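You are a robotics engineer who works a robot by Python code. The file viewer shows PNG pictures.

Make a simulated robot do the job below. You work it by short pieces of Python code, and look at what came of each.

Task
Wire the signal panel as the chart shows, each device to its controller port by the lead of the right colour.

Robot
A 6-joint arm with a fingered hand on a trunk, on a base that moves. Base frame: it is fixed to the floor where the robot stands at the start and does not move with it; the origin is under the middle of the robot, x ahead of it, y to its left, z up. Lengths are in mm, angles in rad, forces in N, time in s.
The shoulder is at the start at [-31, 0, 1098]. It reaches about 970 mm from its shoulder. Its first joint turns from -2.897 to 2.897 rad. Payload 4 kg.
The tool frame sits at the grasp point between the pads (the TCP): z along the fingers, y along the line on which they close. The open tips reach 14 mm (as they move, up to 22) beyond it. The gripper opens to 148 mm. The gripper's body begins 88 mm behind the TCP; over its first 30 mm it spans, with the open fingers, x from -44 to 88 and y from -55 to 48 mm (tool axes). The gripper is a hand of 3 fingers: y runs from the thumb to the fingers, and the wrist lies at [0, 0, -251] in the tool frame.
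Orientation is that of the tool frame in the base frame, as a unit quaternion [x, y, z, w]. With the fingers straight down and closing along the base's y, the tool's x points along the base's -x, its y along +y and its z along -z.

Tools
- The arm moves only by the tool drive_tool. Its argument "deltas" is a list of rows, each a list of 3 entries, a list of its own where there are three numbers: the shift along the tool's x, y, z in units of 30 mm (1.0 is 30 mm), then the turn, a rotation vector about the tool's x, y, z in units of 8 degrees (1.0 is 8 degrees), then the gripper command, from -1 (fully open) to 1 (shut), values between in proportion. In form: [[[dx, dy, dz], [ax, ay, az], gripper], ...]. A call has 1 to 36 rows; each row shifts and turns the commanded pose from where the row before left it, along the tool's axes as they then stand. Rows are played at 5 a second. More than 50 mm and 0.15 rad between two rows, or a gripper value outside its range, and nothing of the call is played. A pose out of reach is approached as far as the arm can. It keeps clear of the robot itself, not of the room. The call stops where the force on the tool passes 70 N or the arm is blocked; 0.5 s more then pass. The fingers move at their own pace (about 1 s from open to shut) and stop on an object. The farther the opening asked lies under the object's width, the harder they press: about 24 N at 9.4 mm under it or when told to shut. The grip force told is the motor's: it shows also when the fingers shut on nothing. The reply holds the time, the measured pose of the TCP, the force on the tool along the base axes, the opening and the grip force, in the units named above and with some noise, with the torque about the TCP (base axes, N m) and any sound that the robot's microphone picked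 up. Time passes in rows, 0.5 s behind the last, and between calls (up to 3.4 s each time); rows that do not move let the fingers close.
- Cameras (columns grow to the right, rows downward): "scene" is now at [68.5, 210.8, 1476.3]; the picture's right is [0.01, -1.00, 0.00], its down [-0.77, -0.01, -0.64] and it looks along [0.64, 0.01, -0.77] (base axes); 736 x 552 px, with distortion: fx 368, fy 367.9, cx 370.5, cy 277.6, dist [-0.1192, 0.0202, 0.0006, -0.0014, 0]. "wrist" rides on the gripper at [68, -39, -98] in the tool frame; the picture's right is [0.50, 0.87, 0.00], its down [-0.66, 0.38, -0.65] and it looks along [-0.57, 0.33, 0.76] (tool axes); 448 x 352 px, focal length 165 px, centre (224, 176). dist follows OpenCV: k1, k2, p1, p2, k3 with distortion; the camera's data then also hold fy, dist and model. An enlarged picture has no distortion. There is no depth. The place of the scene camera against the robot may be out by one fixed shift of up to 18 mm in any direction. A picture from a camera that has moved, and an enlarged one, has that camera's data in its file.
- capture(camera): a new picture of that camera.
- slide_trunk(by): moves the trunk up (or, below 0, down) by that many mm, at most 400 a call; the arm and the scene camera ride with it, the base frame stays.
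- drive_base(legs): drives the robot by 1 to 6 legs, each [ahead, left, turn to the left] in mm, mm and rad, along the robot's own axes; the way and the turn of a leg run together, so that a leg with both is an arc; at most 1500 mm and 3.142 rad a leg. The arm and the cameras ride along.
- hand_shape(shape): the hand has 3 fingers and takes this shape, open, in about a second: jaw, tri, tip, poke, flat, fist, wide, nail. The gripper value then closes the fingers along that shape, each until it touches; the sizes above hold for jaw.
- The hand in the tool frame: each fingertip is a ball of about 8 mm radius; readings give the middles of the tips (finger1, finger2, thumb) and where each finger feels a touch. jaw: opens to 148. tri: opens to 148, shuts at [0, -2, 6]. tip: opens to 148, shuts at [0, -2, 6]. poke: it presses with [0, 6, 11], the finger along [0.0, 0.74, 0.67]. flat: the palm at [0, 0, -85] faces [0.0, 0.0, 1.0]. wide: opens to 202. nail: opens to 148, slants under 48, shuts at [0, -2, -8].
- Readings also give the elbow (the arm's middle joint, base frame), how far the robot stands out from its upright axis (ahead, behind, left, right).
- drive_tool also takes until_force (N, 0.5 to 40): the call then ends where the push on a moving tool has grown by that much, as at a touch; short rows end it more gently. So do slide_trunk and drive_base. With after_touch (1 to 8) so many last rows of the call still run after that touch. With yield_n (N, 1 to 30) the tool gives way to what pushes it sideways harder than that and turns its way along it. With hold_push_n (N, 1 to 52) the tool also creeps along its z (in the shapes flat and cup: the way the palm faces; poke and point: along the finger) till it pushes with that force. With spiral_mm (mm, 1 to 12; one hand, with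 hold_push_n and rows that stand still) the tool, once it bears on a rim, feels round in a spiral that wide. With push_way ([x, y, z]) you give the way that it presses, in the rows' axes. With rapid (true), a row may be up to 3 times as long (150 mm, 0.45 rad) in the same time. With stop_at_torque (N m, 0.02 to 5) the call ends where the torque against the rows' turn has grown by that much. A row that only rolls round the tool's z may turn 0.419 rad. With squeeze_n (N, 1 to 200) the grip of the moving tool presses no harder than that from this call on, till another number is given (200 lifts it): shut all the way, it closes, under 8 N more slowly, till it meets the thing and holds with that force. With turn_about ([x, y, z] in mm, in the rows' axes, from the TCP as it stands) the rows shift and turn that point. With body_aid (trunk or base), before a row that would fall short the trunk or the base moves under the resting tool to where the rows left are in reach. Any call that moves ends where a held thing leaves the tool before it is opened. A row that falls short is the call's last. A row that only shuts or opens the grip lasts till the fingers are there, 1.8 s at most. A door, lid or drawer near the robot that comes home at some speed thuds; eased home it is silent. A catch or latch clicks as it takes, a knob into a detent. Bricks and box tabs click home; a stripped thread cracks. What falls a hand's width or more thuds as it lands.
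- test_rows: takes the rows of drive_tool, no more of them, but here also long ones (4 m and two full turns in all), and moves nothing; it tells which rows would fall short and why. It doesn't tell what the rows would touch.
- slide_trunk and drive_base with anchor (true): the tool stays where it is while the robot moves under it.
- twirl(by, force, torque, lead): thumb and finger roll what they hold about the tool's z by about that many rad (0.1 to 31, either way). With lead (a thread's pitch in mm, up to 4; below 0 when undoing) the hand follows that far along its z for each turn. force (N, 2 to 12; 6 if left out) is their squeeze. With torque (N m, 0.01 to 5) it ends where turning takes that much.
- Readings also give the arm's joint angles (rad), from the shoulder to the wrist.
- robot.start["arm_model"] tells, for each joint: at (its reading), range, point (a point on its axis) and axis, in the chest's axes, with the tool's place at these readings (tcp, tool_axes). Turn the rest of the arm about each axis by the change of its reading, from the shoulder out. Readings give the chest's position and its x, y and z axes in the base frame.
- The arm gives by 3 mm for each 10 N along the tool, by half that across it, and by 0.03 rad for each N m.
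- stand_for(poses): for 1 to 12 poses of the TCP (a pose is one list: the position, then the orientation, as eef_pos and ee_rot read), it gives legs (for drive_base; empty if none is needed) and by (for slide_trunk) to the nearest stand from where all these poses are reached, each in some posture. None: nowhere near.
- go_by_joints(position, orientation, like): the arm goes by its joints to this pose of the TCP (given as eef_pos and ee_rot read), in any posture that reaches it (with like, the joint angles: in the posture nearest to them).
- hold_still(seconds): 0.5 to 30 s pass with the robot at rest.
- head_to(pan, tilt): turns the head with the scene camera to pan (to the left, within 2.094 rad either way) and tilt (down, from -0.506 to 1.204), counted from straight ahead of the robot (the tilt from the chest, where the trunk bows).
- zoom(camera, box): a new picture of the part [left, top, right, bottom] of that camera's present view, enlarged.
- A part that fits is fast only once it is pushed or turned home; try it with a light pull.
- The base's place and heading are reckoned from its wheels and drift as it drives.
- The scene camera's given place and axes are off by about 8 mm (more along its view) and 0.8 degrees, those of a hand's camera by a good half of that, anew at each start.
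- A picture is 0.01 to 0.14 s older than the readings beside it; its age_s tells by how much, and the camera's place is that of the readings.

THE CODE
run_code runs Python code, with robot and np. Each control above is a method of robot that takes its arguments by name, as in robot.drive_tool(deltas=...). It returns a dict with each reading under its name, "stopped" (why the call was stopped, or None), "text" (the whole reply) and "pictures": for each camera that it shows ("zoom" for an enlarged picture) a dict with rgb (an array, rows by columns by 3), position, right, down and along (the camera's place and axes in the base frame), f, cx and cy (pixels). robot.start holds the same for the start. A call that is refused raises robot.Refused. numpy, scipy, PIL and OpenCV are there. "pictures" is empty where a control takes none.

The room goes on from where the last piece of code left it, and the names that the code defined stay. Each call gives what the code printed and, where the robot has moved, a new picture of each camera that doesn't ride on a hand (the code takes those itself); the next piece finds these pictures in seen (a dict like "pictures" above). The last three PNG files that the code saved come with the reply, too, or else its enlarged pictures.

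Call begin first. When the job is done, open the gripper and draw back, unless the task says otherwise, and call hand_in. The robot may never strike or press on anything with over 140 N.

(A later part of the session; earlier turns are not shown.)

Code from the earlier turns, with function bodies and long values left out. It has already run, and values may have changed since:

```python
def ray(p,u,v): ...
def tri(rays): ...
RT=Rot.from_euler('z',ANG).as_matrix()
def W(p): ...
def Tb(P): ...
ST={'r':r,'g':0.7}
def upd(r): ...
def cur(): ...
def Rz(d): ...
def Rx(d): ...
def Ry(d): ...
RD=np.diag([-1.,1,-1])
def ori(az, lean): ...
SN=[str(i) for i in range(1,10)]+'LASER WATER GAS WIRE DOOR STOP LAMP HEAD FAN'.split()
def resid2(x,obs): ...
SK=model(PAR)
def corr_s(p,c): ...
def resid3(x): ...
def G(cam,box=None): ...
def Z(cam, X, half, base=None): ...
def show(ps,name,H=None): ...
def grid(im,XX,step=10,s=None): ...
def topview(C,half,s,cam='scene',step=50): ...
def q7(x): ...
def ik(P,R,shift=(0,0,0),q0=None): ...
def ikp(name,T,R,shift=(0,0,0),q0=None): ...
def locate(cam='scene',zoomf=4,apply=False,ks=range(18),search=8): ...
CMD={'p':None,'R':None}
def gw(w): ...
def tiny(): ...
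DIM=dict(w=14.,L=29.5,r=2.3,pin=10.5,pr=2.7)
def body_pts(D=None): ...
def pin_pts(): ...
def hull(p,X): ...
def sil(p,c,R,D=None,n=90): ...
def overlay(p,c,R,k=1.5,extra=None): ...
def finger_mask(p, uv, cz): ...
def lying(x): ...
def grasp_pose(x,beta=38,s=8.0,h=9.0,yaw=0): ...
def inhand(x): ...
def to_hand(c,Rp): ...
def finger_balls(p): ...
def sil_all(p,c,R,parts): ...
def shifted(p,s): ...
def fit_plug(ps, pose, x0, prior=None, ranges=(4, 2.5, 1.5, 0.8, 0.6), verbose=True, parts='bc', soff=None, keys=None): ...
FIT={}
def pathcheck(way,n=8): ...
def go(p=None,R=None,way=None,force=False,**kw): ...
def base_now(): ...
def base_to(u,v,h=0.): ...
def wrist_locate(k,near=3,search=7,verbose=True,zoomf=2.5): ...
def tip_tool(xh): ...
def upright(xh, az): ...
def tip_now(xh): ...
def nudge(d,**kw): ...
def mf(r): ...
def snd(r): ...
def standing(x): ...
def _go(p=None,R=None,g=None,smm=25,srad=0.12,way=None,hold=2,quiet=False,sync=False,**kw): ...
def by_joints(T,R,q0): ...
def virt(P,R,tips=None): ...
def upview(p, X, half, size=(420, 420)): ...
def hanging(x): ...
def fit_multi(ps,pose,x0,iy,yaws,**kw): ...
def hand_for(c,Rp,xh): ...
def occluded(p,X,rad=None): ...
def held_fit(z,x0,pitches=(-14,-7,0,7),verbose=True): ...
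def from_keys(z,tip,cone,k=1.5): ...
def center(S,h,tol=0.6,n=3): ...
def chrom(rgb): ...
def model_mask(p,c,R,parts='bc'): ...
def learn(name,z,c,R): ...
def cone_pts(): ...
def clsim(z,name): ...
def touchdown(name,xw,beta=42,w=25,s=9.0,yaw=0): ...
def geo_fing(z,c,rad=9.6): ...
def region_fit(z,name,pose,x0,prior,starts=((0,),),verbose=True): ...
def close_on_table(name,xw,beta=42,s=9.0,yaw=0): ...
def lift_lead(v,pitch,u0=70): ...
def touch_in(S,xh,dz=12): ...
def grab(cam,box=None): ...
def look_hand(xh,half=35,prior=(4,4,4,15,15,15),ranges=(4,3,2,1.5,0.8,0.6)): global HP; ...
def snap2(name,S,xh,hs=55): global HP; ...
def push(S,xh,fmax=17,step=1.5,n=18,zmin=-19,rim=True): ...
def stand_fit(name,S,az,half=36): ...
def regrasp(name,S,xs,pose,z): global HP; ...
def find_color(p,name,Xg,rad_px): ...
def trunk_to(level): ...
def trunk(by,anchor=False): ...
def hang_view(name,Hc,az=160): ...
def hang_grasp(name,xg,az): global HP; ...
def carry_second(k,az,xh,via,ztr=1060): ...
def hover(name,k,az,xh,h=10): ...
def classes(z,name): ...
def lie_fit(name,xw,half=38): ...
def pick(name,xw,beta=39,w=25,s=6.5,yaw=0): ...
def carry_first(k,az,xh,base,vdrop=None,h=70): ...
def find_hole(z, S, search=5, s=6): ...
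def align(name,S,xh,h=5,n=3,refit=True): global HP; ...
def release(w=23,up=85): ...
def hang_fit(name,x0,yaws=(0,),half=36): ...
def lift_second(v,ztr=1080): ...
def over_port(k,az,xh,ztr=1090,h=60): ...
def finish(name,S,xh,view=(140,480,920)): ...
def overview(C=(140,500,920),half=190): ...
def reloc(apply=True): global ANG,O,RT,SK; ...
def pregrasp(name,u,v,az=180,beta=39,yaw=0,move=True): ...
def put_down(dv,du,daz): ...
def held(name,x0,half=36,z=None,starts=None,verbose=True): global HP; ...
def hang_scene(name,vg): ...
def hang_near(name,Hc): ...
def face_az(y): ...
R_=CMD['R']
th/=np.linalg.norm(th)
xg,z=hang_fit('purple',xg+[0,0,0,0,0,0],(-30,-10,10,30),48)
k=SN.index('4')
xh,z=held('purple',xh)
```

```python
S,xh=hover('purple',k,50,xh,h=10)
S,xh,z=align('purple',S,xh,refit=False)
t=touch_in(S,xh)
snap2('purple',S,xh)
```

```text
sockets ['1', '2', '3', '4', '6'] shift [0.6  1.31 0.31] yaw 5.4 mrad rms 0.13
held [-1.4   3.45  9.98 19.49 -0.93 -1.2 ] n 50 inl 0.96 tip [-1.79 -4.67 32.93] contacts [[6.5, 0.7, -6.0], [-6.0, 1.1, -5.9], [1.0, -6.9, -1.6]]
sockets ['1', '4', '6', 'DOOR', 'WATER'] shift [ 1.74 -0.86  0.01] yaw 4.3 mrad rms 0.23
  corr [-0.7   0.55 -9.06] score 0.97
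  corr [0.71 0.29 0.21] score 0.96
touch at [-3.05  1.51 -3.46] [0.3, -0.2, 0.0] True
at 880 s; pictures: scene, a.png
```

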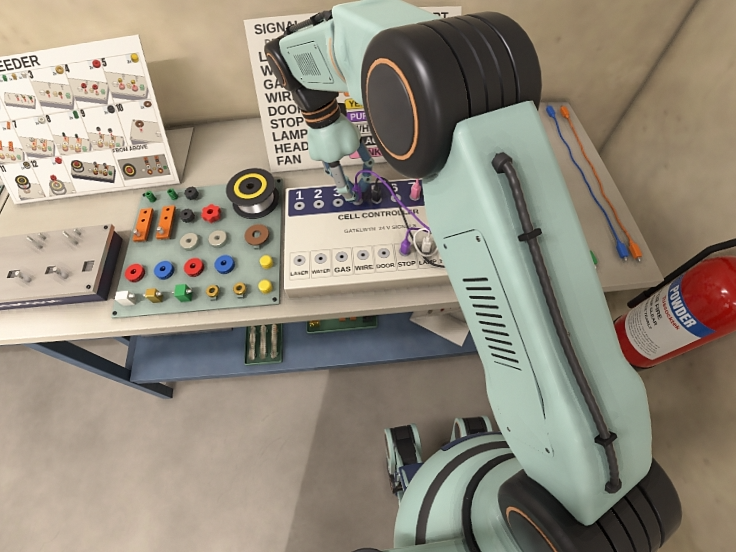

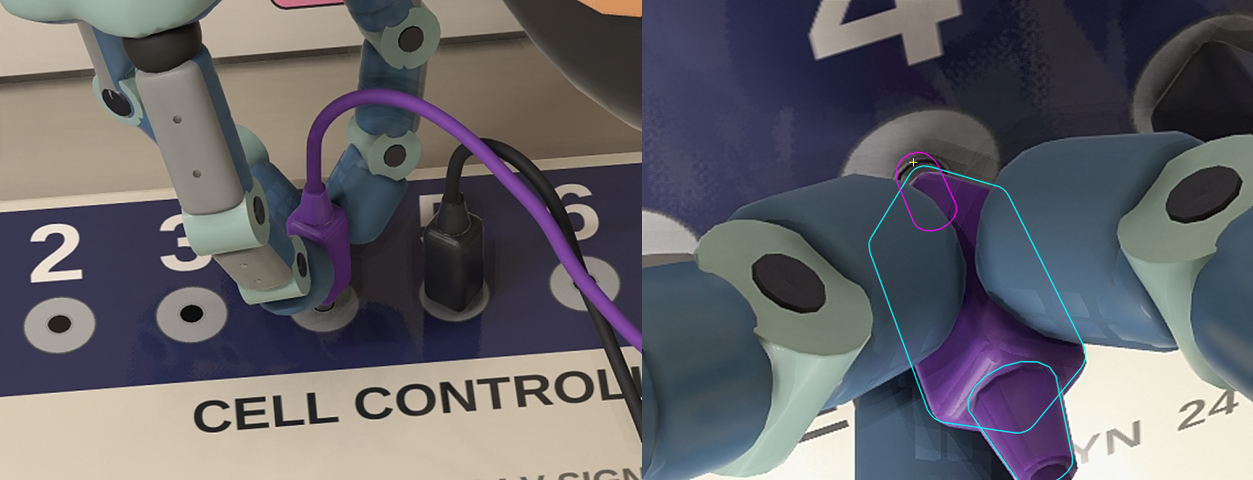

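```python
if finish('purple',S,xh):
    overview();reloc()
    im,z=topview([130,200,866],(190,140),2.2);show([im],'b.png')
```

```text
T=[210.7 591.6 923.3] F=[-0.2  0.6  8.9] w=10.4 q=[-0.4, 0.76, 0.0, 1.17, -0.23, 1.37, 2.76] err=2.4mm 0.2deg  ['heard: snap'] []
-3.7:3 -6.0:5 -5.9:6 -7.2:8 -8.4:9 -8.1:11 -11.7:9* -13.6:9 -13.8:11 | tip [ -3.6   0.7 -13.8] F [-0.2  0.2 11.1] [[11.0, 6.3, 4.5], [-12.0, 6.3, 4.8], [0.1, -5.5, 3.9]] SNAP
opened [-0.  -0.3  0.5] 23.5 None
reloc [-0.55  1.61] 3.0 mrad 219 234
at 905 s; pictures: scene, a.png, b.png
```

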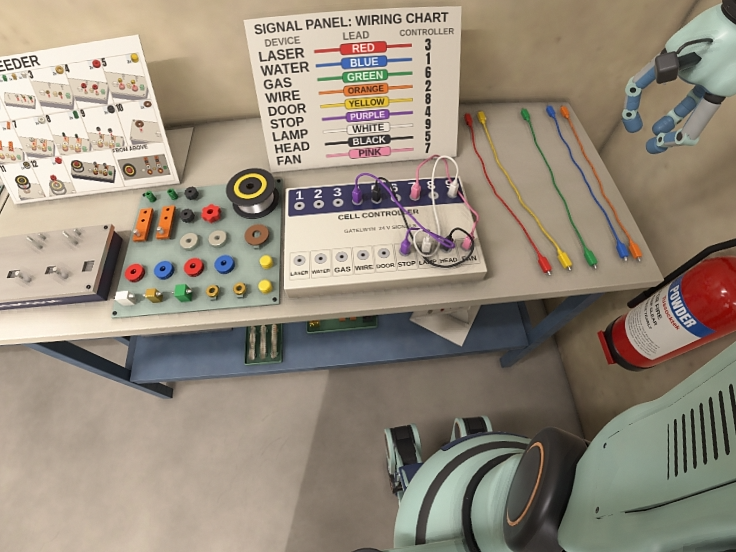

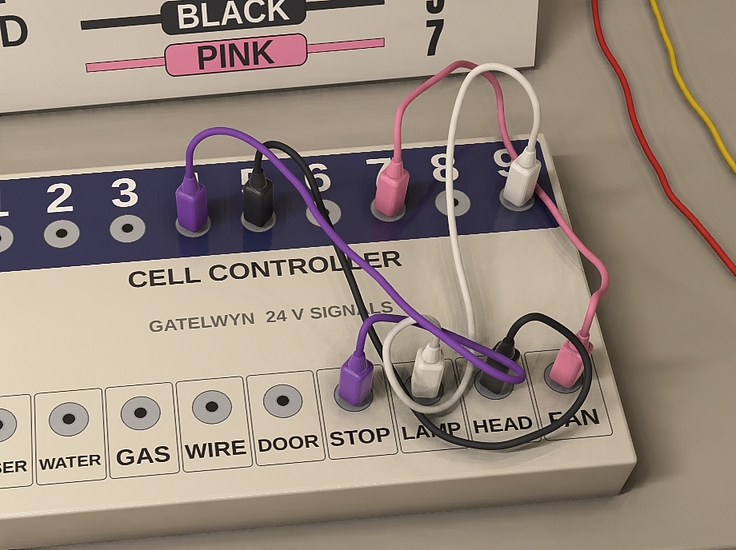

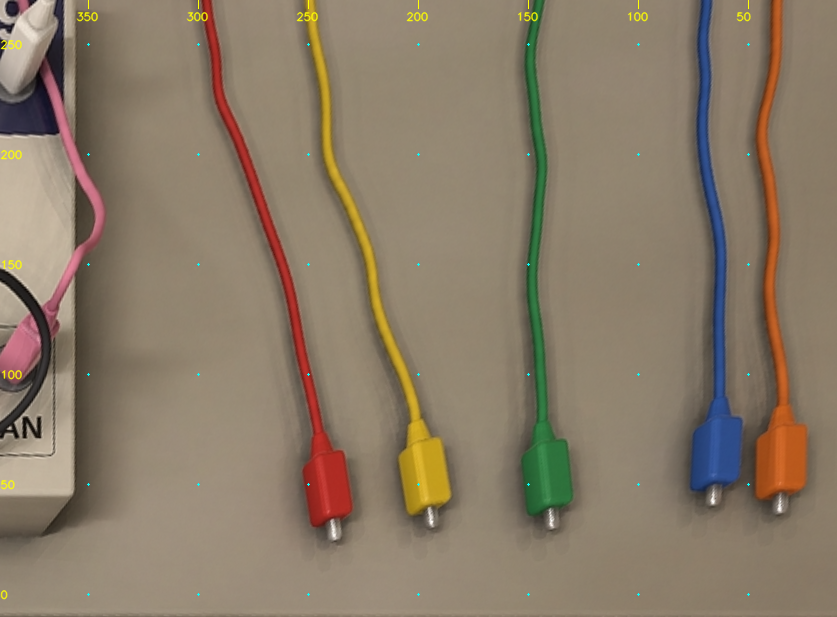

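```python
base_to(-290,300)
xy,z=pregrasp('yellow',48,196,az=187)
learn('yellow',z,*lying(xy))
xh,z=pick('yellow',xy)
assert abs(xh[3]-33)<12 and 7<xh[2]<17, xh
go(way=[(W([110,215,1040]),ori(183,-20)),(W([160,230,1190]),ori(180,10)),(W([175,235,1330]),ori(170,30))],smm=14,srad=0.07,hold=4)
def carry_first(k,az,xh,vdrop=None,h=85,bu=-445):
    Ri=upright(xh,az);v=Tb(SK[k])[1];vd=v if vdrop is None else vdrop
    b,_=base_now()
    go(W([110,b[1]-20,1335]),ori(160,28),smm=10,srad=0.06,quiet=True)
    base_to(bu,b[1])
    go(W([-75,b[1]+20,1330]),ori(az,30),smm=10,srad=0.06,hold=3,quiet=True)
    go(W([-75,b[1]+40,1120]),Ri,smm=13,quiet=True)
    base_to(bu,v-170)
    go(W([-70,vd,1090]),Ri,smm=12,quiet=True,hold=5)
    go(SK[k]+[0,0,h]-Ri@tip_tool(xh)[0],Ri,smm=10,hold=4)
k=SN.index('DOOR')
carry_first(k,135,xh,vdrop=545)
xh,z=held('yellow',xh)
show([overlay(z,*inhand(xh)),G('wrist')],'b.png',440)
```

```text
base (array([-291.14,  303.25]), np.float64(-0.002253915857243105)) None
region [ 47.36 192.5  189.89  -0.15] plug mm2 504, bad mm2 31.0
fit [ 47.46 192.68 189.15   0.04] pts [98] inl 1.00 med 0.05
colour yellow [ 0.19 -1.41  4.76] [0.01 0.16 0.13]
fit [ 48.17 192.67 189.48  -1.3 ] pts [78] inl 0.99 med 0.09
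  corr [1.16 2.77 0.  ]
tips [array([ 51.1, 211. , 868.5]), array([ 56.3, 181.8, 868.1]), array([ 38. , 194. , 888.7])] [[17.0, 15.1, 11.2], [-17.3, 14.8, 11.2], None]
[-0.13  0.21  3.16] [[12.4, 5.1, 4.6], [-11.6, 4.7, 6.1], [0.3, -6.9, 5.3]] [[7.4, 5.6, 4.9], [-7.7, 5.1, 5.9], [0.1, -3.1, 9.0]]
[[11.8, 6.4, 5.2], [-11.6, 6.6, 6.2], [-0.2, -4.8, 4.0]] [[7.3, 6.1, 4.4], [-6.7, 5.7, 5.6], [0.4, 0.0, 7.3]]
held [-0.1   3.94 12.67 33.92 -1.84  0.48] n 55 inl 0.96 tip [-0.88 -9.64 32.87] contacts [[7.3, -2.4, -8.6], [-6.6, -2.1, -6.9], [0.6, -5.9, -2.6]]
T=[ 176.4  232.5 1329.1] F=[-0.1  0.1 -0. ] w=5.4 q=[0.17, -0.15, 0.0, 1.44, 0.03, 1.18, 0.01] err=3.0mm 0.6deg  [] []
base (array([-443.24,  301.3 ]), np.float64(0.0007460841427568976)) None
base (array([-446.  ,  381.04]), np.float64(0.005746084142756902)) None
T=[  73.1  553.2 1020.7] F=[ 0.3 -0.1 -0.2] w=5.8 q=[-0.56, 0.38, 0.0, 1.68, -0.84, 0.95, 1.86] err=1.6mm 0.2deg  [] []
held [ 0.16  5.6  13.42 30.59 -0.1  -0.04] n 51 inl 0.96 tip [ 0.12 -6.79 34.38] contacts [[6.6, -2.8, -7.1], [-7.3, -3.2, -7.4], [0.3, -6.2, -3.4]]
at 955 s; pictures: scene, a.png, b.png
```

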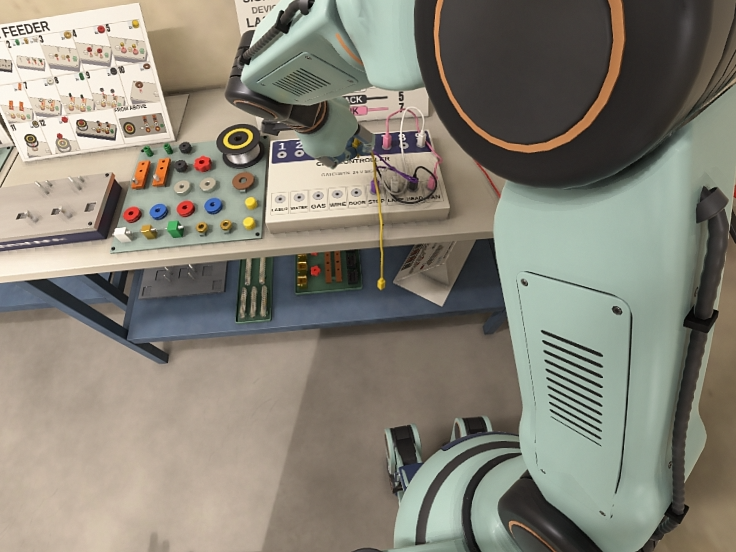

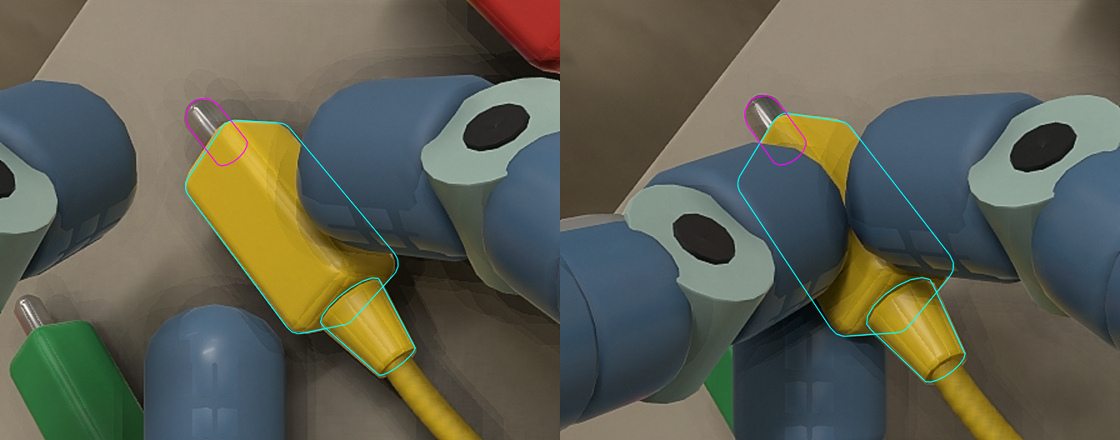

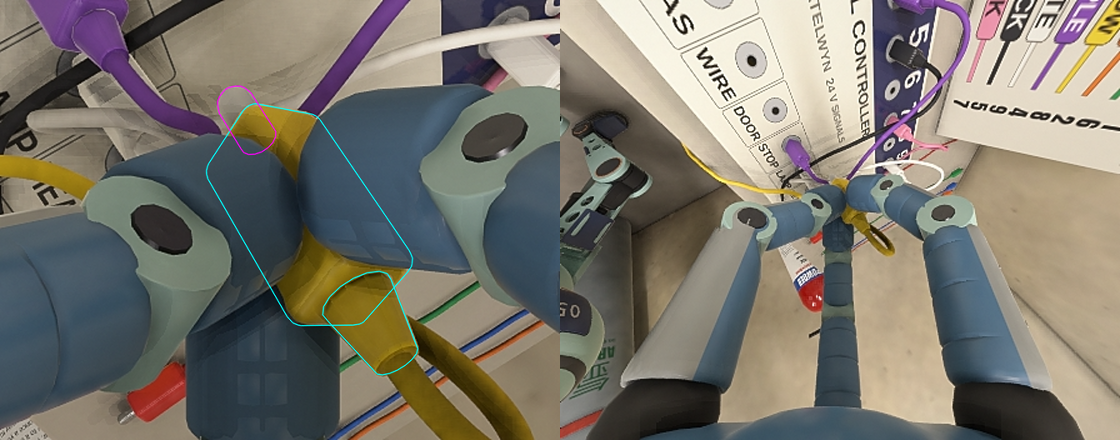

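```python
S,xh=hover('yellow',k,135,xh,h=10)
S,xh,z=align('yellow',S,xh,refit=False)
t=touch_in(S,xh)
snap2('yellow',S,xh)
```

```text
sockets ['6', '8', 'DOOR', 'WIRE'] shift [-2.81  2.87 -0.  ] yaw 1.2 mrad rms 0.16
held [ 0.28  5.45 13.22 30.37 -0.18 -0.29] n 54 inl 0.96 tip [ 0.2  -6.86 34.23] contacts [[7.3, -3.3, -8.0], [-6.3, -3.8, -7.0], [0.1, -6.3, -2.6]]
sockets ['6', '8', 'DOOR', 'WIRE'] shift [-2.52  0.48 -2.79] yaw 2.7 mrad rms 0.22
  corr [ -1.5    1.21 -11.02] score 0.96
  corr [ 0.66 -0.57 -0.79] score 0.94
  corr [ 0.66 -0.57 -0.79] score 0.94
touch at [-1.43  1.36 -0.04] [0.1, 1.1, -1.0] True
at 966 s; pictures: scene, a.png
```

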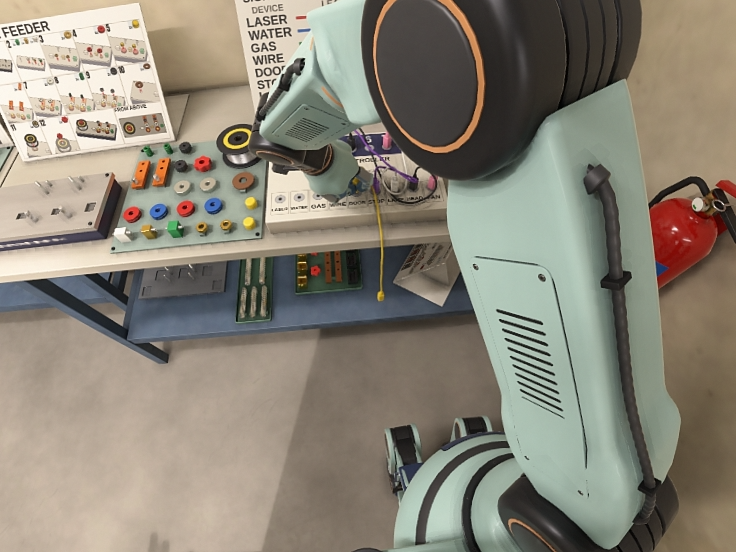

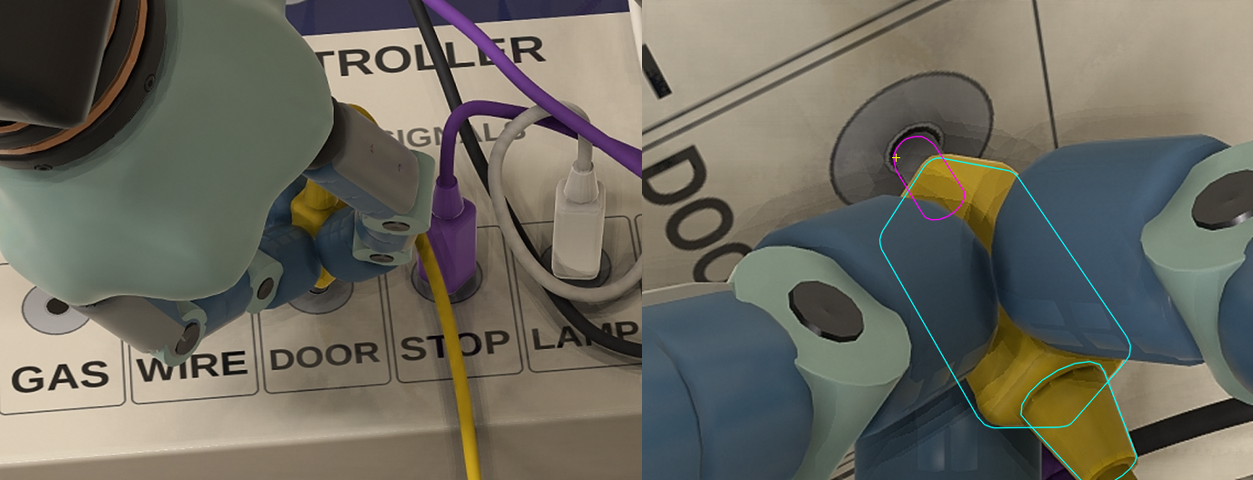

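```python
if finish('yellow',S,xh):
    Hc,im=hang_scene('yellow',505)
    assert -60<Tb(Hc)[0]<-5 and abs(Tb(Hc)[1]-505)<45
    xg,z=hang_near('yellow',Hc)
    show([im,overlay(z,*hanging(xg))],'b.png',352)
    assert FIT['inl']>0.8
    print('az',face_az(xg[5]))
    xh=hang_grasp('yellow',xg,face_az(xg[5]))
```

```text
T=[ 68.5 557.7 923.4] F=[-1.1  1.6  9.3] w=6.1 q=[-0.54, 0.53, 0.0, 1.72, -0.87, 0.81, 1.96] err=2.9mm 0.1deg  ['heard: snap'] []
-0.3:2 -1.3:4 -2.0:5 -2.5:7 -3.6:9 -4.7:10 -5.9:12 -9.2:9* -9.2:12 | tip [-2.3  2.2 -9.2] F [-0.2  1.3 11.6] [[12.4, 6.7, 5.2], [-11.8, 6.5, 4.7], [0.1, -2.9, 4.1]] SNAP
opened [-0.3  0.4  0.1] 21.9 None
hang [-26.04 501.74 626.  ] 12.984499
trunk [-46.0, 271.0] [-98.75 522.47 840.5 ] None
fit [-26.22 503.66 623.34   2.83   2.   185.09] pts [94] inl 1.00 med 0.05
az 175.0
fit [-23.46 504.43 623.12   4.6    5.17 185.18] pts [97] inl 1.00 med 0.05
  in hand [ 2.38  3.21 12.35]
fit [-23.51 503.35 621.29   5.03   5.   185.56] pts [98] inl 0.98 med 0.02
  in hand [ 0.23  3.02 13.11]
[[11.3, 6.9, 5.0], [-11.5, 6.1, 4.6], [-0.5, -10.4, 5.2]] [[7.0, 7.2, 5.6], [-6.8, 6.3, 5.5], [-0.2, -5.6, 6.6]]
held [-0.95  1.91  8.55 22.85 -0.13 -0.95] n 61 inl 0.93 tip [-1.   -7.54 30.99] contacts [[8.1, 4.2, -5.0], [-5.7, 3.3, -4.7], [0.9, -7.2, 0.9]]
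at 1007 s; pictures: scene, b.png, a.png
```

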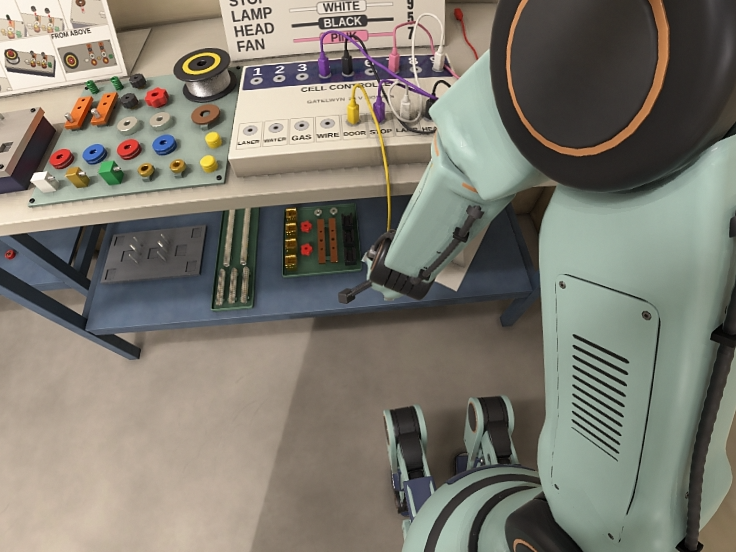

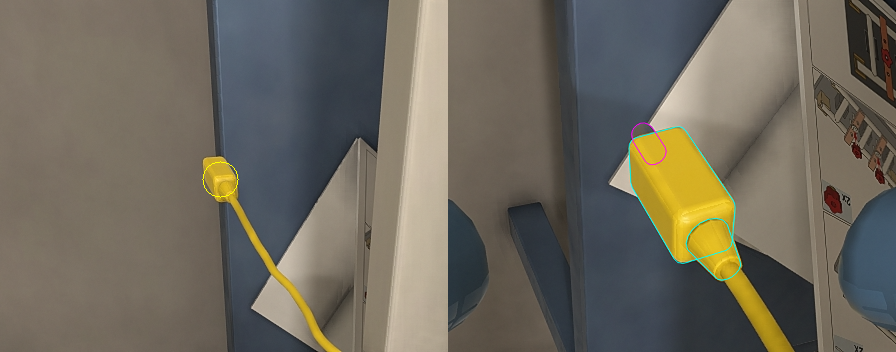

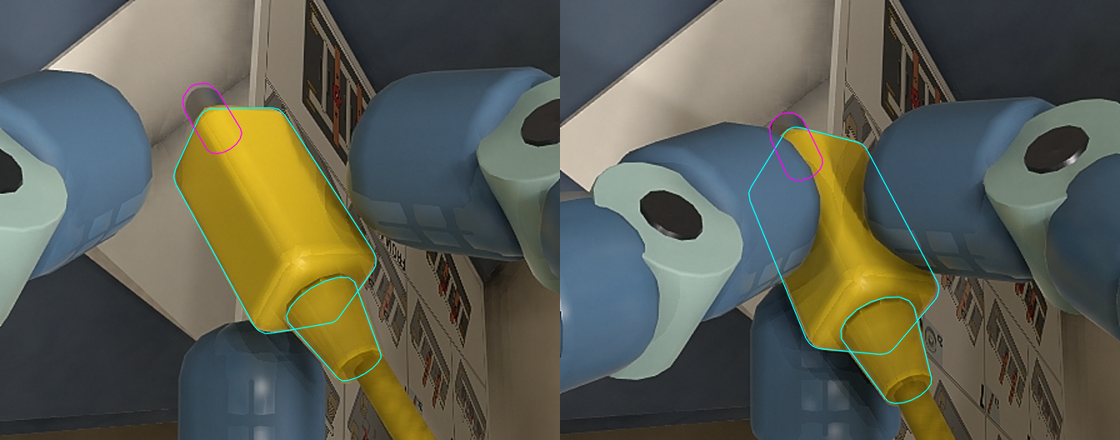

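```python
k=SN.index('8')
lift_second(480)
base_to(-335,345)
go(W([60,445,1130]),ori(190,20),smm=12,srad=0.08,quiet=True)
go(W([130,435,1130]),ori(255,20),smm=12,srad=0.08)
over_port(k,315,xh,ztr=1100,h=105)
xh,z=held('yellow',xh)
upd(robot.head_to(pan=-0.1,tilt=1.05))
show([Z('wrist',SK[k]+[0,0,30],90),G('wrist')],'a.png',528)
```

```text
trunk [-246.0, 71.0] [ -90.15  480.07 1079.5 ] None
base (array([-334.49,  338.54]), np.float64(0.005746084142756902)) None
T=[ 130.3  434.5 1132.4] F=[0.  0.3 0.1] w=11.4 q=[-0.02, 0.1, 0.0, 1.64, 0.36, 1.16, -1.41] err=2.5mm 0.5deg  [] []
T=[ 208.5  429.8 1039.8] F=[ 0.1  0.1 -0.2] w=11.4 q=[-0.03, 0.66, 0.0, 1.01, 0.28, 1.59, -2.35] err=1.2mm 0.4deg  [] []
held [-0.87  3.51  8.9  20.78  0.45 -1.19] n 62 inl 0.98 tip [-0.68 -5.13 31.66] contacts [[8.6, 2.7, -4.5], [-5.8, 2.4, -5.5], [1.1, -7.1, 0.3]]
at 1029 s; pictures: scene, a.png
```

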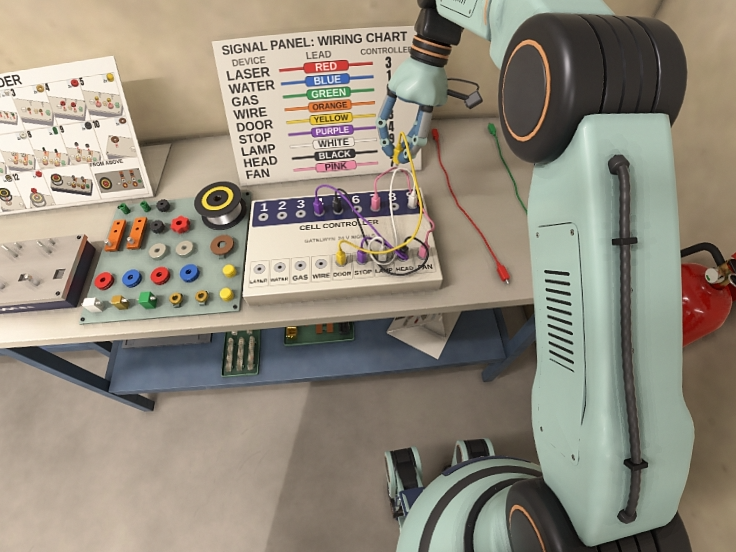

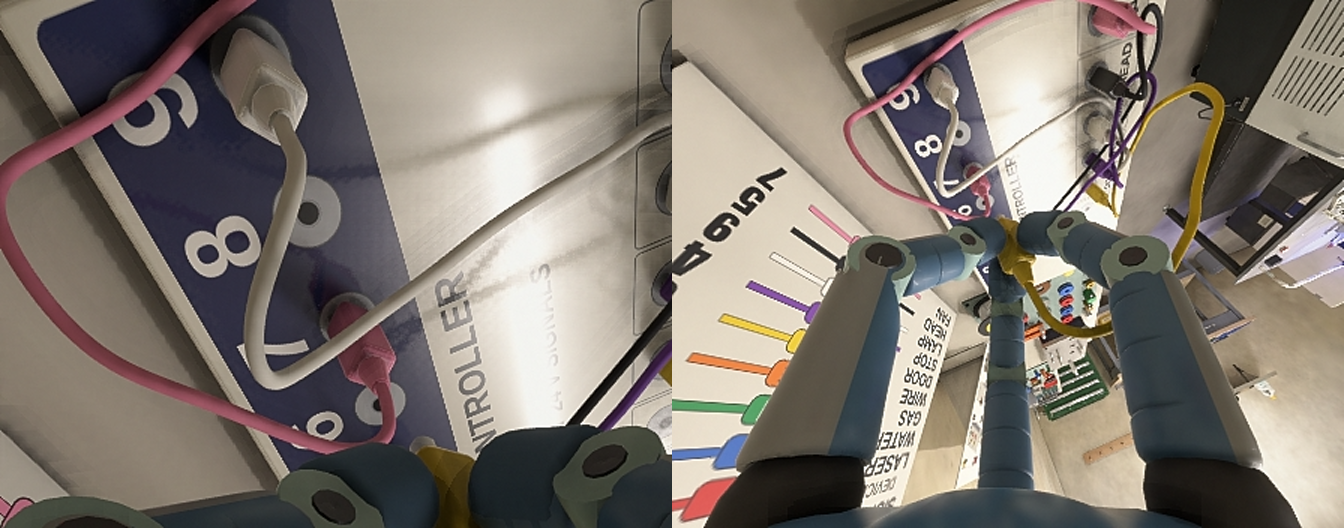

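```python
zw=Z('wrist',SK[k]+[0,0,30],90);zs=Z('scene',SK[k]+[0,0,40],75)
show([zs],'a.png')
```

```text
at 1029 s; pictures: a.png
```

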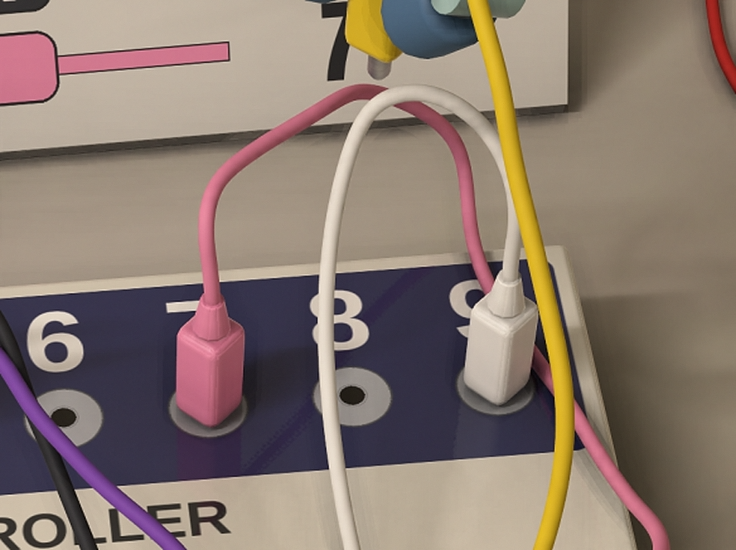

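```python
def curve3d(pa,A,pb,B):
    B=np.array(B,float);Bd=np.vstack([np.linspace(B[i],B[i+1],15) for i in range(len(B)-1)]);rb=[ray(pb,*b) for b in Bd]
    for a in A:
        ra=ray(pa,*a);res=[tri([ra,r_]) for r_ in rb];e=np.array([np.linalg.norm(np.cross(X-ra[0],ra[1])) for X,_ in res])
        idx=[i for i in range(len(e)) if e[i]<1.5 and e[i]==e[max(0,i-8):i+9].min()]
        print(a,[ (RT.T@(res[i][0]-SK[k])).round(0).tolist() for i in idx])
wh_w=np.array([(283,130),(297,170),(285,220),(255,310),(258,360),(280,382),(330,350),(420,280),(520,205),(610,155)])/1.5
wh_s=[(512,270),(513,200),(490,135),(450,100),(410,93),(370,110),(342,160),(328,240),(326,340),(335,450),(350,548)]
curve3d(zw,[tuple(a.round()) for a in wh_w],zs,wh_s)
print()
pk_w=np.array([(385,420),(345,447),(250,420),(120,360),(30,285),(5,200),(60,135),(150,85),(230,12)])/1.5
pk_s=[(212,290),(208,215),(228,170),(290,125),(365,92),(420,108),(460,150),(470,240),(490,290),(545,370),(600,455),(655,540)]
curve3d(zw,[tuple(a.round()) for a in pk_w],zs,pk_s)
```

```text
(np.float64(189.0), np.float64(87.0)) [[1.0, -37.0, 38.0], [-4.0, -0.0, -60.0]]
(np.float64(198.0), np.float64(113.0)) [[2.0, -36.0, 56.0], [-2.0, 3.0, -37.0]]
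(np.float64(190.0), np.float64(147.0)) [[9.0, -33.0, 67.0], [8.0, 5.0, -13.0]]
(np.float64(170.0), np.float64(207.0)) [[21.0, -22.0, 75.0], [25.0, 6.0, 26.0]]
(np.float64(172.0), np.float64(240.0)) [[25.0, -12.0, 76.0], [25.0, -12.0, 76.0], [28.0, 3.0, 53.0], [28.0, 3.0, 53.0]]
(np.float64(187.0), np.float64(255.0)) [[23.0, -3.0, 73.0]]
(np.float64(220.0), np.float64(233.0)) [[10.0, -16.0, 88.0], [10.0, 7.0, 54.0]]
(np.float64(280.0), np.float64(187.0)) [[-11.0, -26.0, 92.0], [-20.0, 11.0, 33.0]]
(np.float64(347.0), np.float64(137.0)) [[-34.0, -27.0, 84.0], [-57.0, 11.0, 18.0]]
(np.float64(407.0), np.float64(103.0)) []

(np.float64(257.0), np.float64(280.0)) [[3.0, 38.0, 51.0], [5.0, 0.0, 95.0]]
(np.float64(230.0), np.float64(298.0)) [[17.0, 33.0, 60.0], [16.0, 23.0, 72.0]]
(np.float64(167.0), np.float64(280.0)) [[40.0, 31.0, 36.0], [37.0, 16.0, 56.0]]
(np.float64(80.0), np.float64(240.0)) [[78.0, 31.0, -20.0], [58.0, -7.0, 46.0], [58.0, -7.0, 46.0]]
(np.float64(20.0), np.float64(190.0)) [[70.0, -23.0, 29.0]]
(np.float64(3.0), np.float64(133.0)) [[68.0, -36.0, 13.0]]
(np.float64(40.0), np.float64(90.0)) [[52.0, -38.0, -5.0]]
(np.float64(100.0), np.float64(57.0)) [[26.0, -42.0, -1.0]]
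(np.float64(153.0), np.float64(8.0)) [[2.0, -50.0, 0.0], [2.0, -50.0, 0.0]]
at 1029 s; pictures: none, as the robot has not moved
```

```python
S=wrist_locate(k)
if S is None: S=SK[k].copy()
Ri=upright(xh,315)
go(S+RT@np.array([-1,-3.,0])+[0,0,85]-Ri@tip_tool(xh)[0],Ri,smm=6,quiet=True)
r=go(S+RT@np.array([-1,-3.,0])+[0,0,14]-Ri@tip_tool(xh)[0],Ri,smm=4,hold=0,until_force=4)
upd(robot.hold_still(seconds=0.6));print(mf(ST['r']))
xh,z=held('yellow',xh)
snap2('yellow',S,xh,70)
```

```text
sockets ['8'] shift [ 0.83 -0.4   0.  ] yaw 0.0 mrad rms 0.02
T=[211.  426.  949.2] F=[ 0.6  0.4 -0.1] w=10.8 q=[-0.03, 0.71, 0.0, 1.16, 0.27, 1.36, -2.42] err=2.3mm 0.1deg  [] []
[0.2  0.33 0.58]
held [-0.42  2.66  8.33 20.25 -0.08 -1.21] n 56 inl 0.96 tip [-0.45 -5.77 31.17] contacts [[8.8, 2.6, -5.0], [-6.0, 1.3, -4.0], [0.7, -5.7, -0.7]]
at 1035 s; pictures: scene, a.png
```

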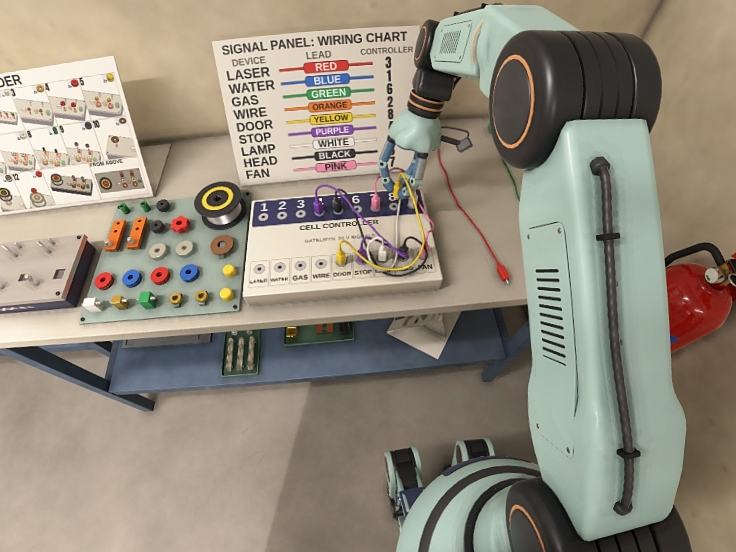

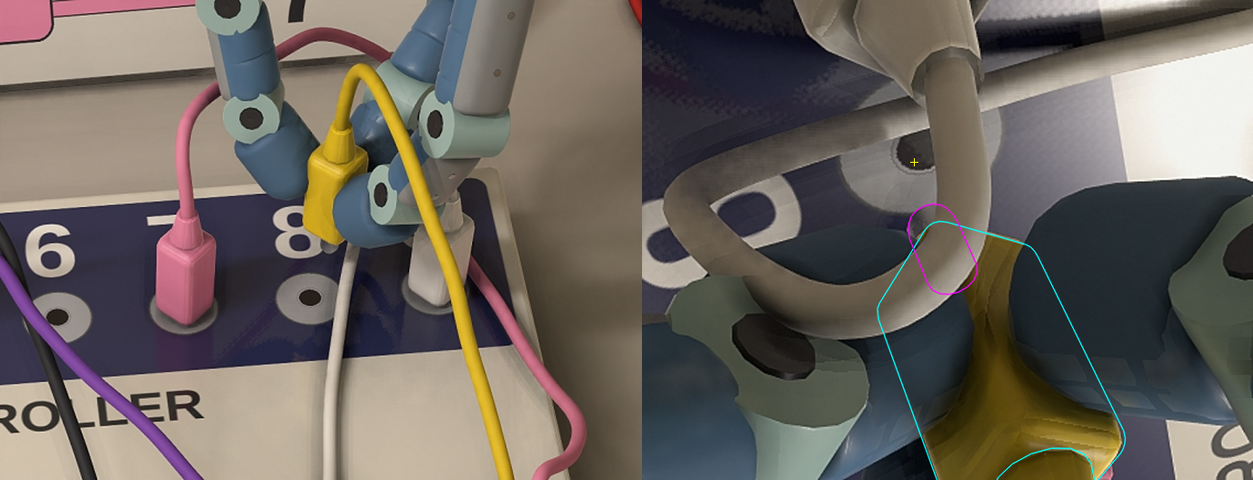

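```python
S,xh,z=align('yellow',S,xh,h=9,refit=False,n=2)
nudge([0,0,-7],smm=2,hold=2)
r=nudge(RT@np.array([0,-10.,0]),smm=1.5,hold=0,until_force=5);d=0
if not r['stopped']:
    nudge(RT@np.array([0,10.,0]),smm=1.5,hold=3)
snap2('yellow',S,xh,45)
```

```text
corr [-2.35  4.41 -5.61] score 0.72
  corr [-0.07 -0.87  0.72] score 0.73
T=[207.3 430.7 935.6] F=[0.2 0.1 0.2] w=10.9 q=[-0.04, 0.72, 0.0, 1.19, 0.27, 1.33, -2.42] err=0.9mm 0.3deg  [] []
T=[207.8 420.4 936.7] F=[0.1 0.1 0.4] w=10.8 q=[-0.02, 0.72, 0.0, 1.19, 0.27, 1.33, -2.44] err=1.5mm 0.3deg  [] []
T=[207.7 430.2 937.1] F=[0.1 0.1 0.3] w=10.8 q=[-0.04, 0.72, 0.0, 1.19, 0.27, 1.33, -2.42] err=1.7mm 0.3deg  [] []
at 1043 s; pictures: scene, a.png
```

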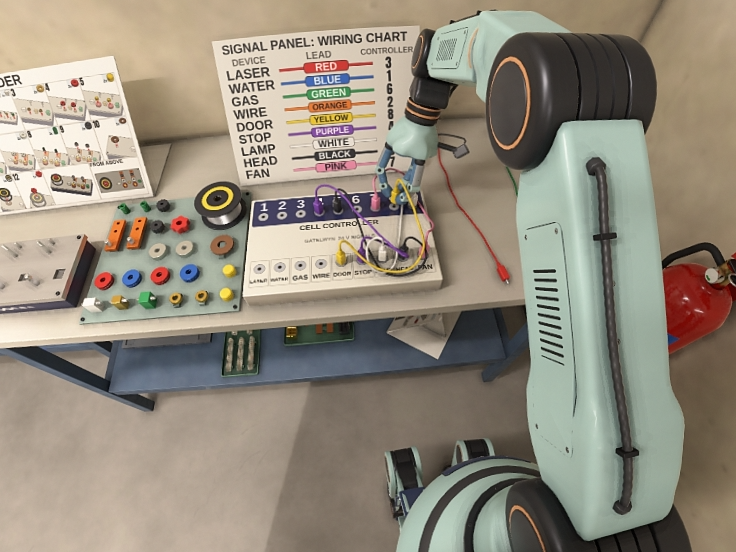

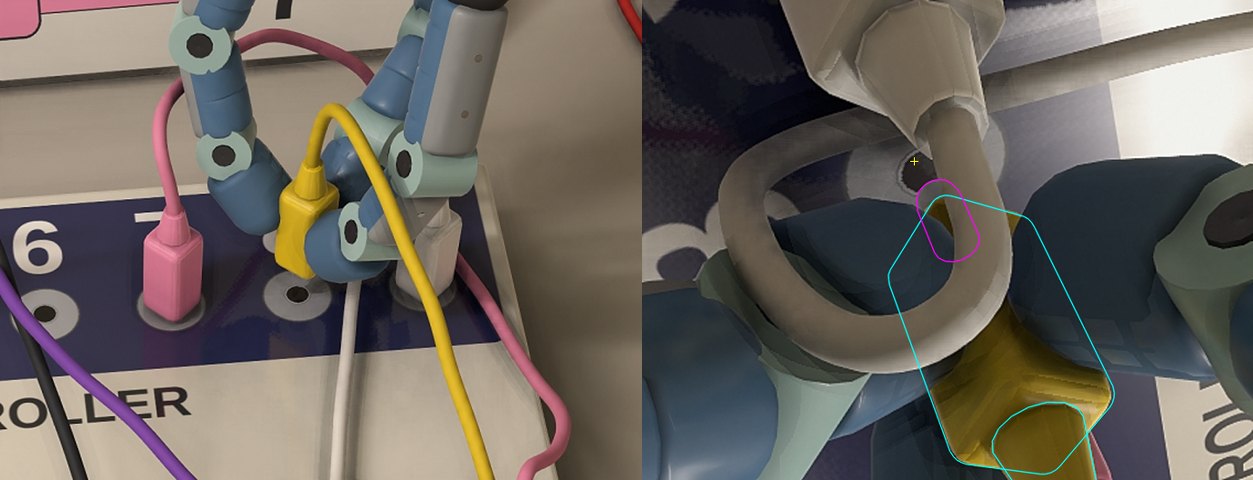

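```python
t=touch_in(S,xh,dz=11)
snap2('yellow',S,xh,45)
```

```text
touch at [-0.07  4.29 -5.52] [0.9, 0.7, 0.2] True
at 1046 s; pictures: scene, a.png
```

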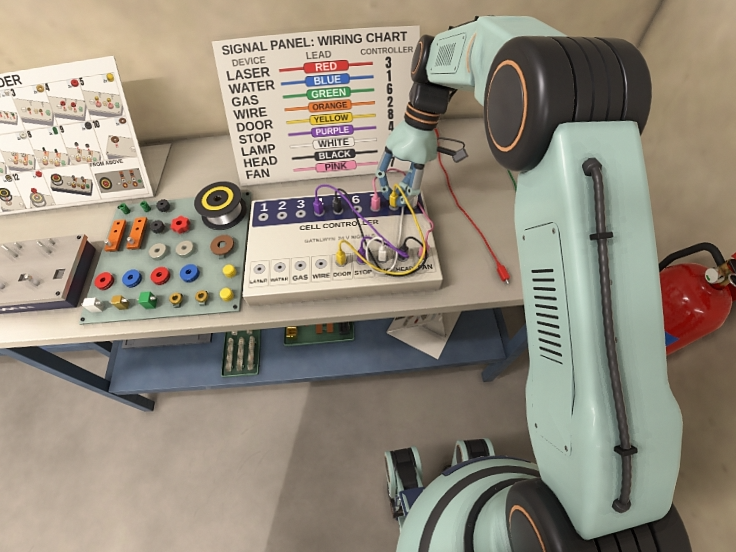

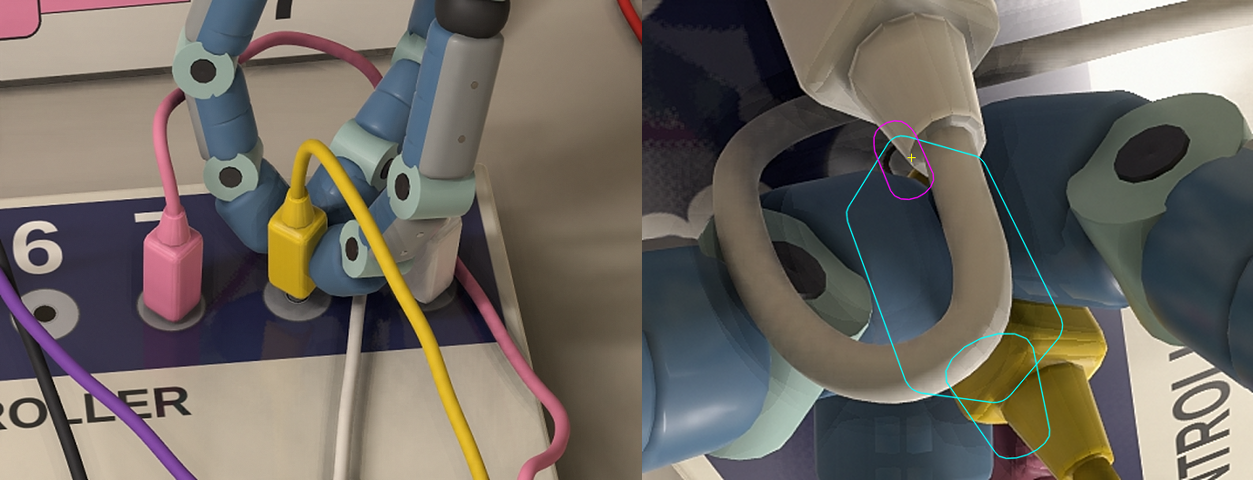

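```python
print(ST['r']['fingertips'],ST['r']['touch'],ST['r']['grip_width'],ST['r']['grasp_force'])
upd(robot.hold_still(seconds=0.6));print(mf(ST['r']))
xh1,z=held('yellow',xh+[0,5,0,0,0,0],half=44)
zs=Z('scene',S+[0,0,20],35)
def pose(x):
    Rp=RT@Rx(x[3])@Ry(x[4])@Rz(x[5]+90)@RD
    return S+RT@np.array(x[:3])-Rp[:,2]*DIM['L']/2,Rp
show([zs,overlay(z,*inhand(xh1))],'a.png',480)
c,Rp=inhand(xh1);print(RT.T@Rp[:,2])
```

```text
[[11.2, 2.0, 4.3], [-11.1, 1.8, 5.2], [0.4, -3.9, 1.5]] [[7.3, 3.5, 6.8], [-6.3, 2.3, 7.8], [0.2, 1.2, 4.4]] 9.5 15.9
[1.09 0.01 0.01]
held [-0.13  7.64  7.25 27.66  0.28 -0.51] n 56 inl 0.84 tip [-0.01 -3.66 28.82] contacts [[7.0, -3.3, -0.1], [-7.5, -2.8, 3.1], [0.8, -7.2, -0.1]]
[ 0.09 -0.08 -0.99]
at 1046 s; pictures: scene, a.png
```

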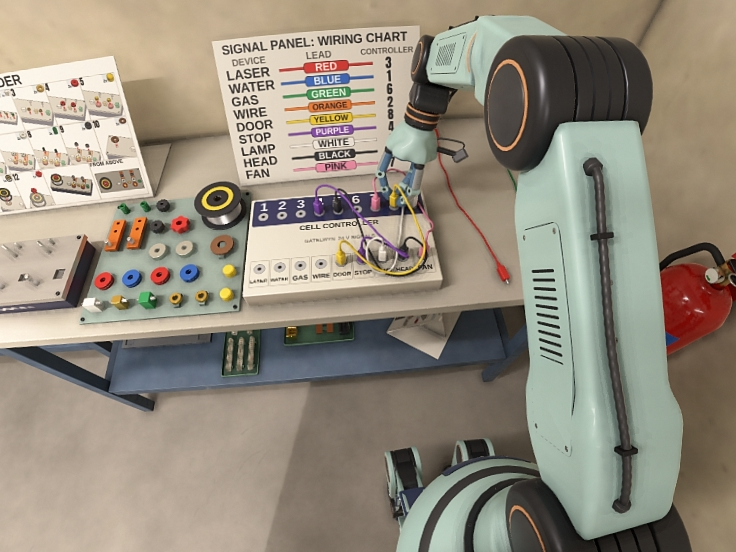

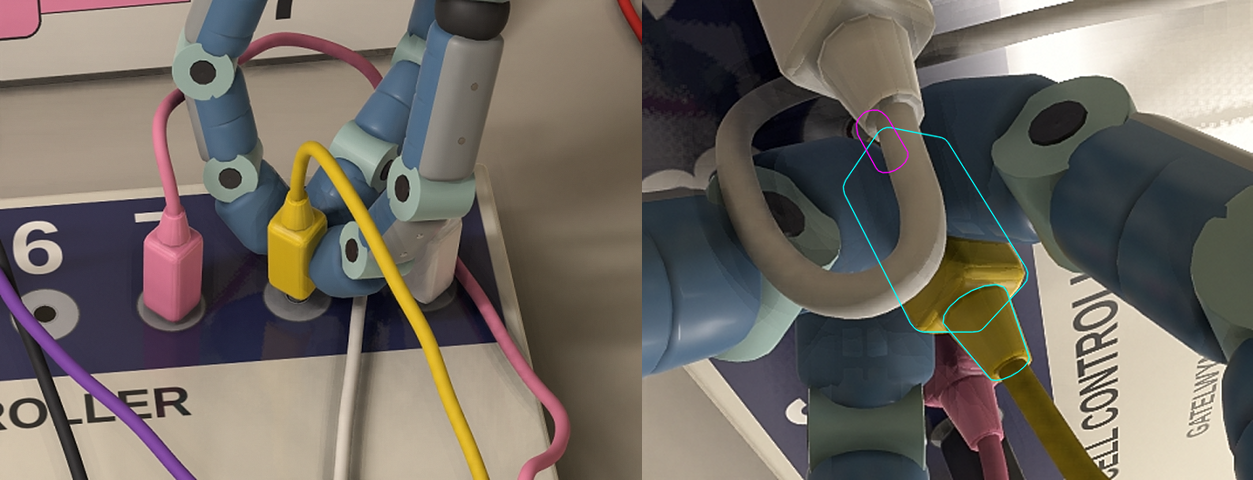

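```python
xh=xh1
nudge(RT@np.array([1.6,-1.6,-0.5]),hold=3)
ok=push(S,xh,fmax=12.5,rim=False)
print(ST['r']['touch'])
snap2('yellow',S,xh,35)
```

```text
T=[208.  429.3 927.2] F=[1.1 2.7 2.5] w=9.4 q=[-0.03, 0.73, 0.0, 1.19, 0.27, 1.31, -2.42] err=1.8mm 0.5deg  [] []
T=[210.  429.1 918.6] F=[-0.1 -0.5  9.6] w=9.4 q=[-0.04, 0.75, 0.0, 1.18, 0.27, 1.3, -2.43] err=3.2mm 0.5deg  ['heard: snap'] []
-3.8:4 -4.2:6 -4.8:7 -6.2:8 -7.8:10 -8.2:11 -10.0:9 -12.0:10* -12.5:11 | tip [  1.2   3.4 -12.5] F [ 2.2 -0.8 11.3] [[11.2, 2.0, 4.3], [-10.0, 2.1, 5.7], [0.3, -3.5, 1.0]] SNAP
[[7.1, 3.5, 7.7], [-7.0, 4.0, 8.2], [0.3, 1.5, 2.6]]
at 1057 s; pictures: scene, a.png
```

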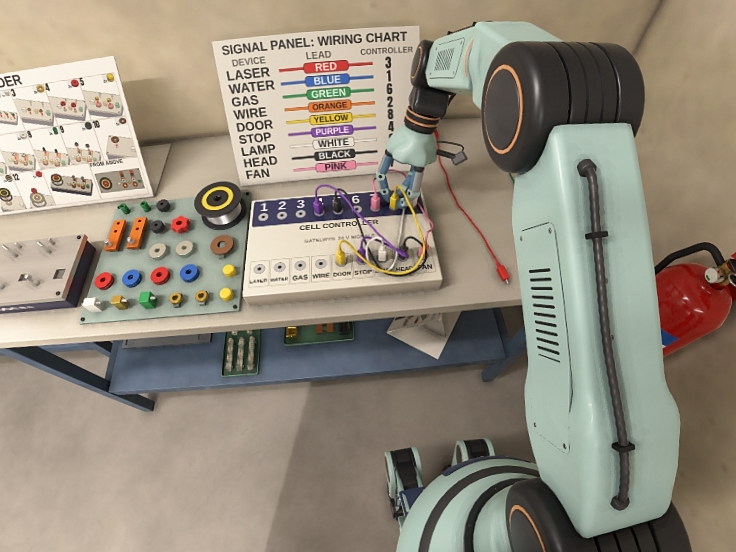

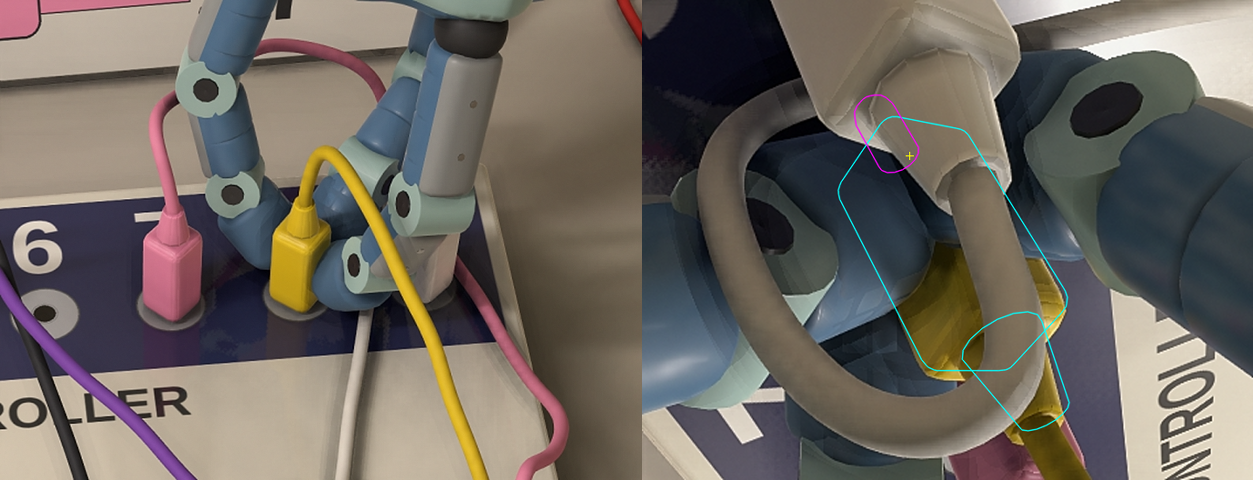

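```python
r=release()
if not r['stopped']:
    t=Tb(cur()[0]);go(W([150,400,1150]),quiet=True)
    go(W([80,300,1180]),ori(240,5),quiet=True)
    overview();reloc()
```

```text
opened [-0.1  0.2  1.5] 21.6 [None, None, [2.0, -19.0, 15.5]]
reloc [-1.55  1.24] 5.3 mrad 201 217
at 1074 s; pictures: scene, a.png
```

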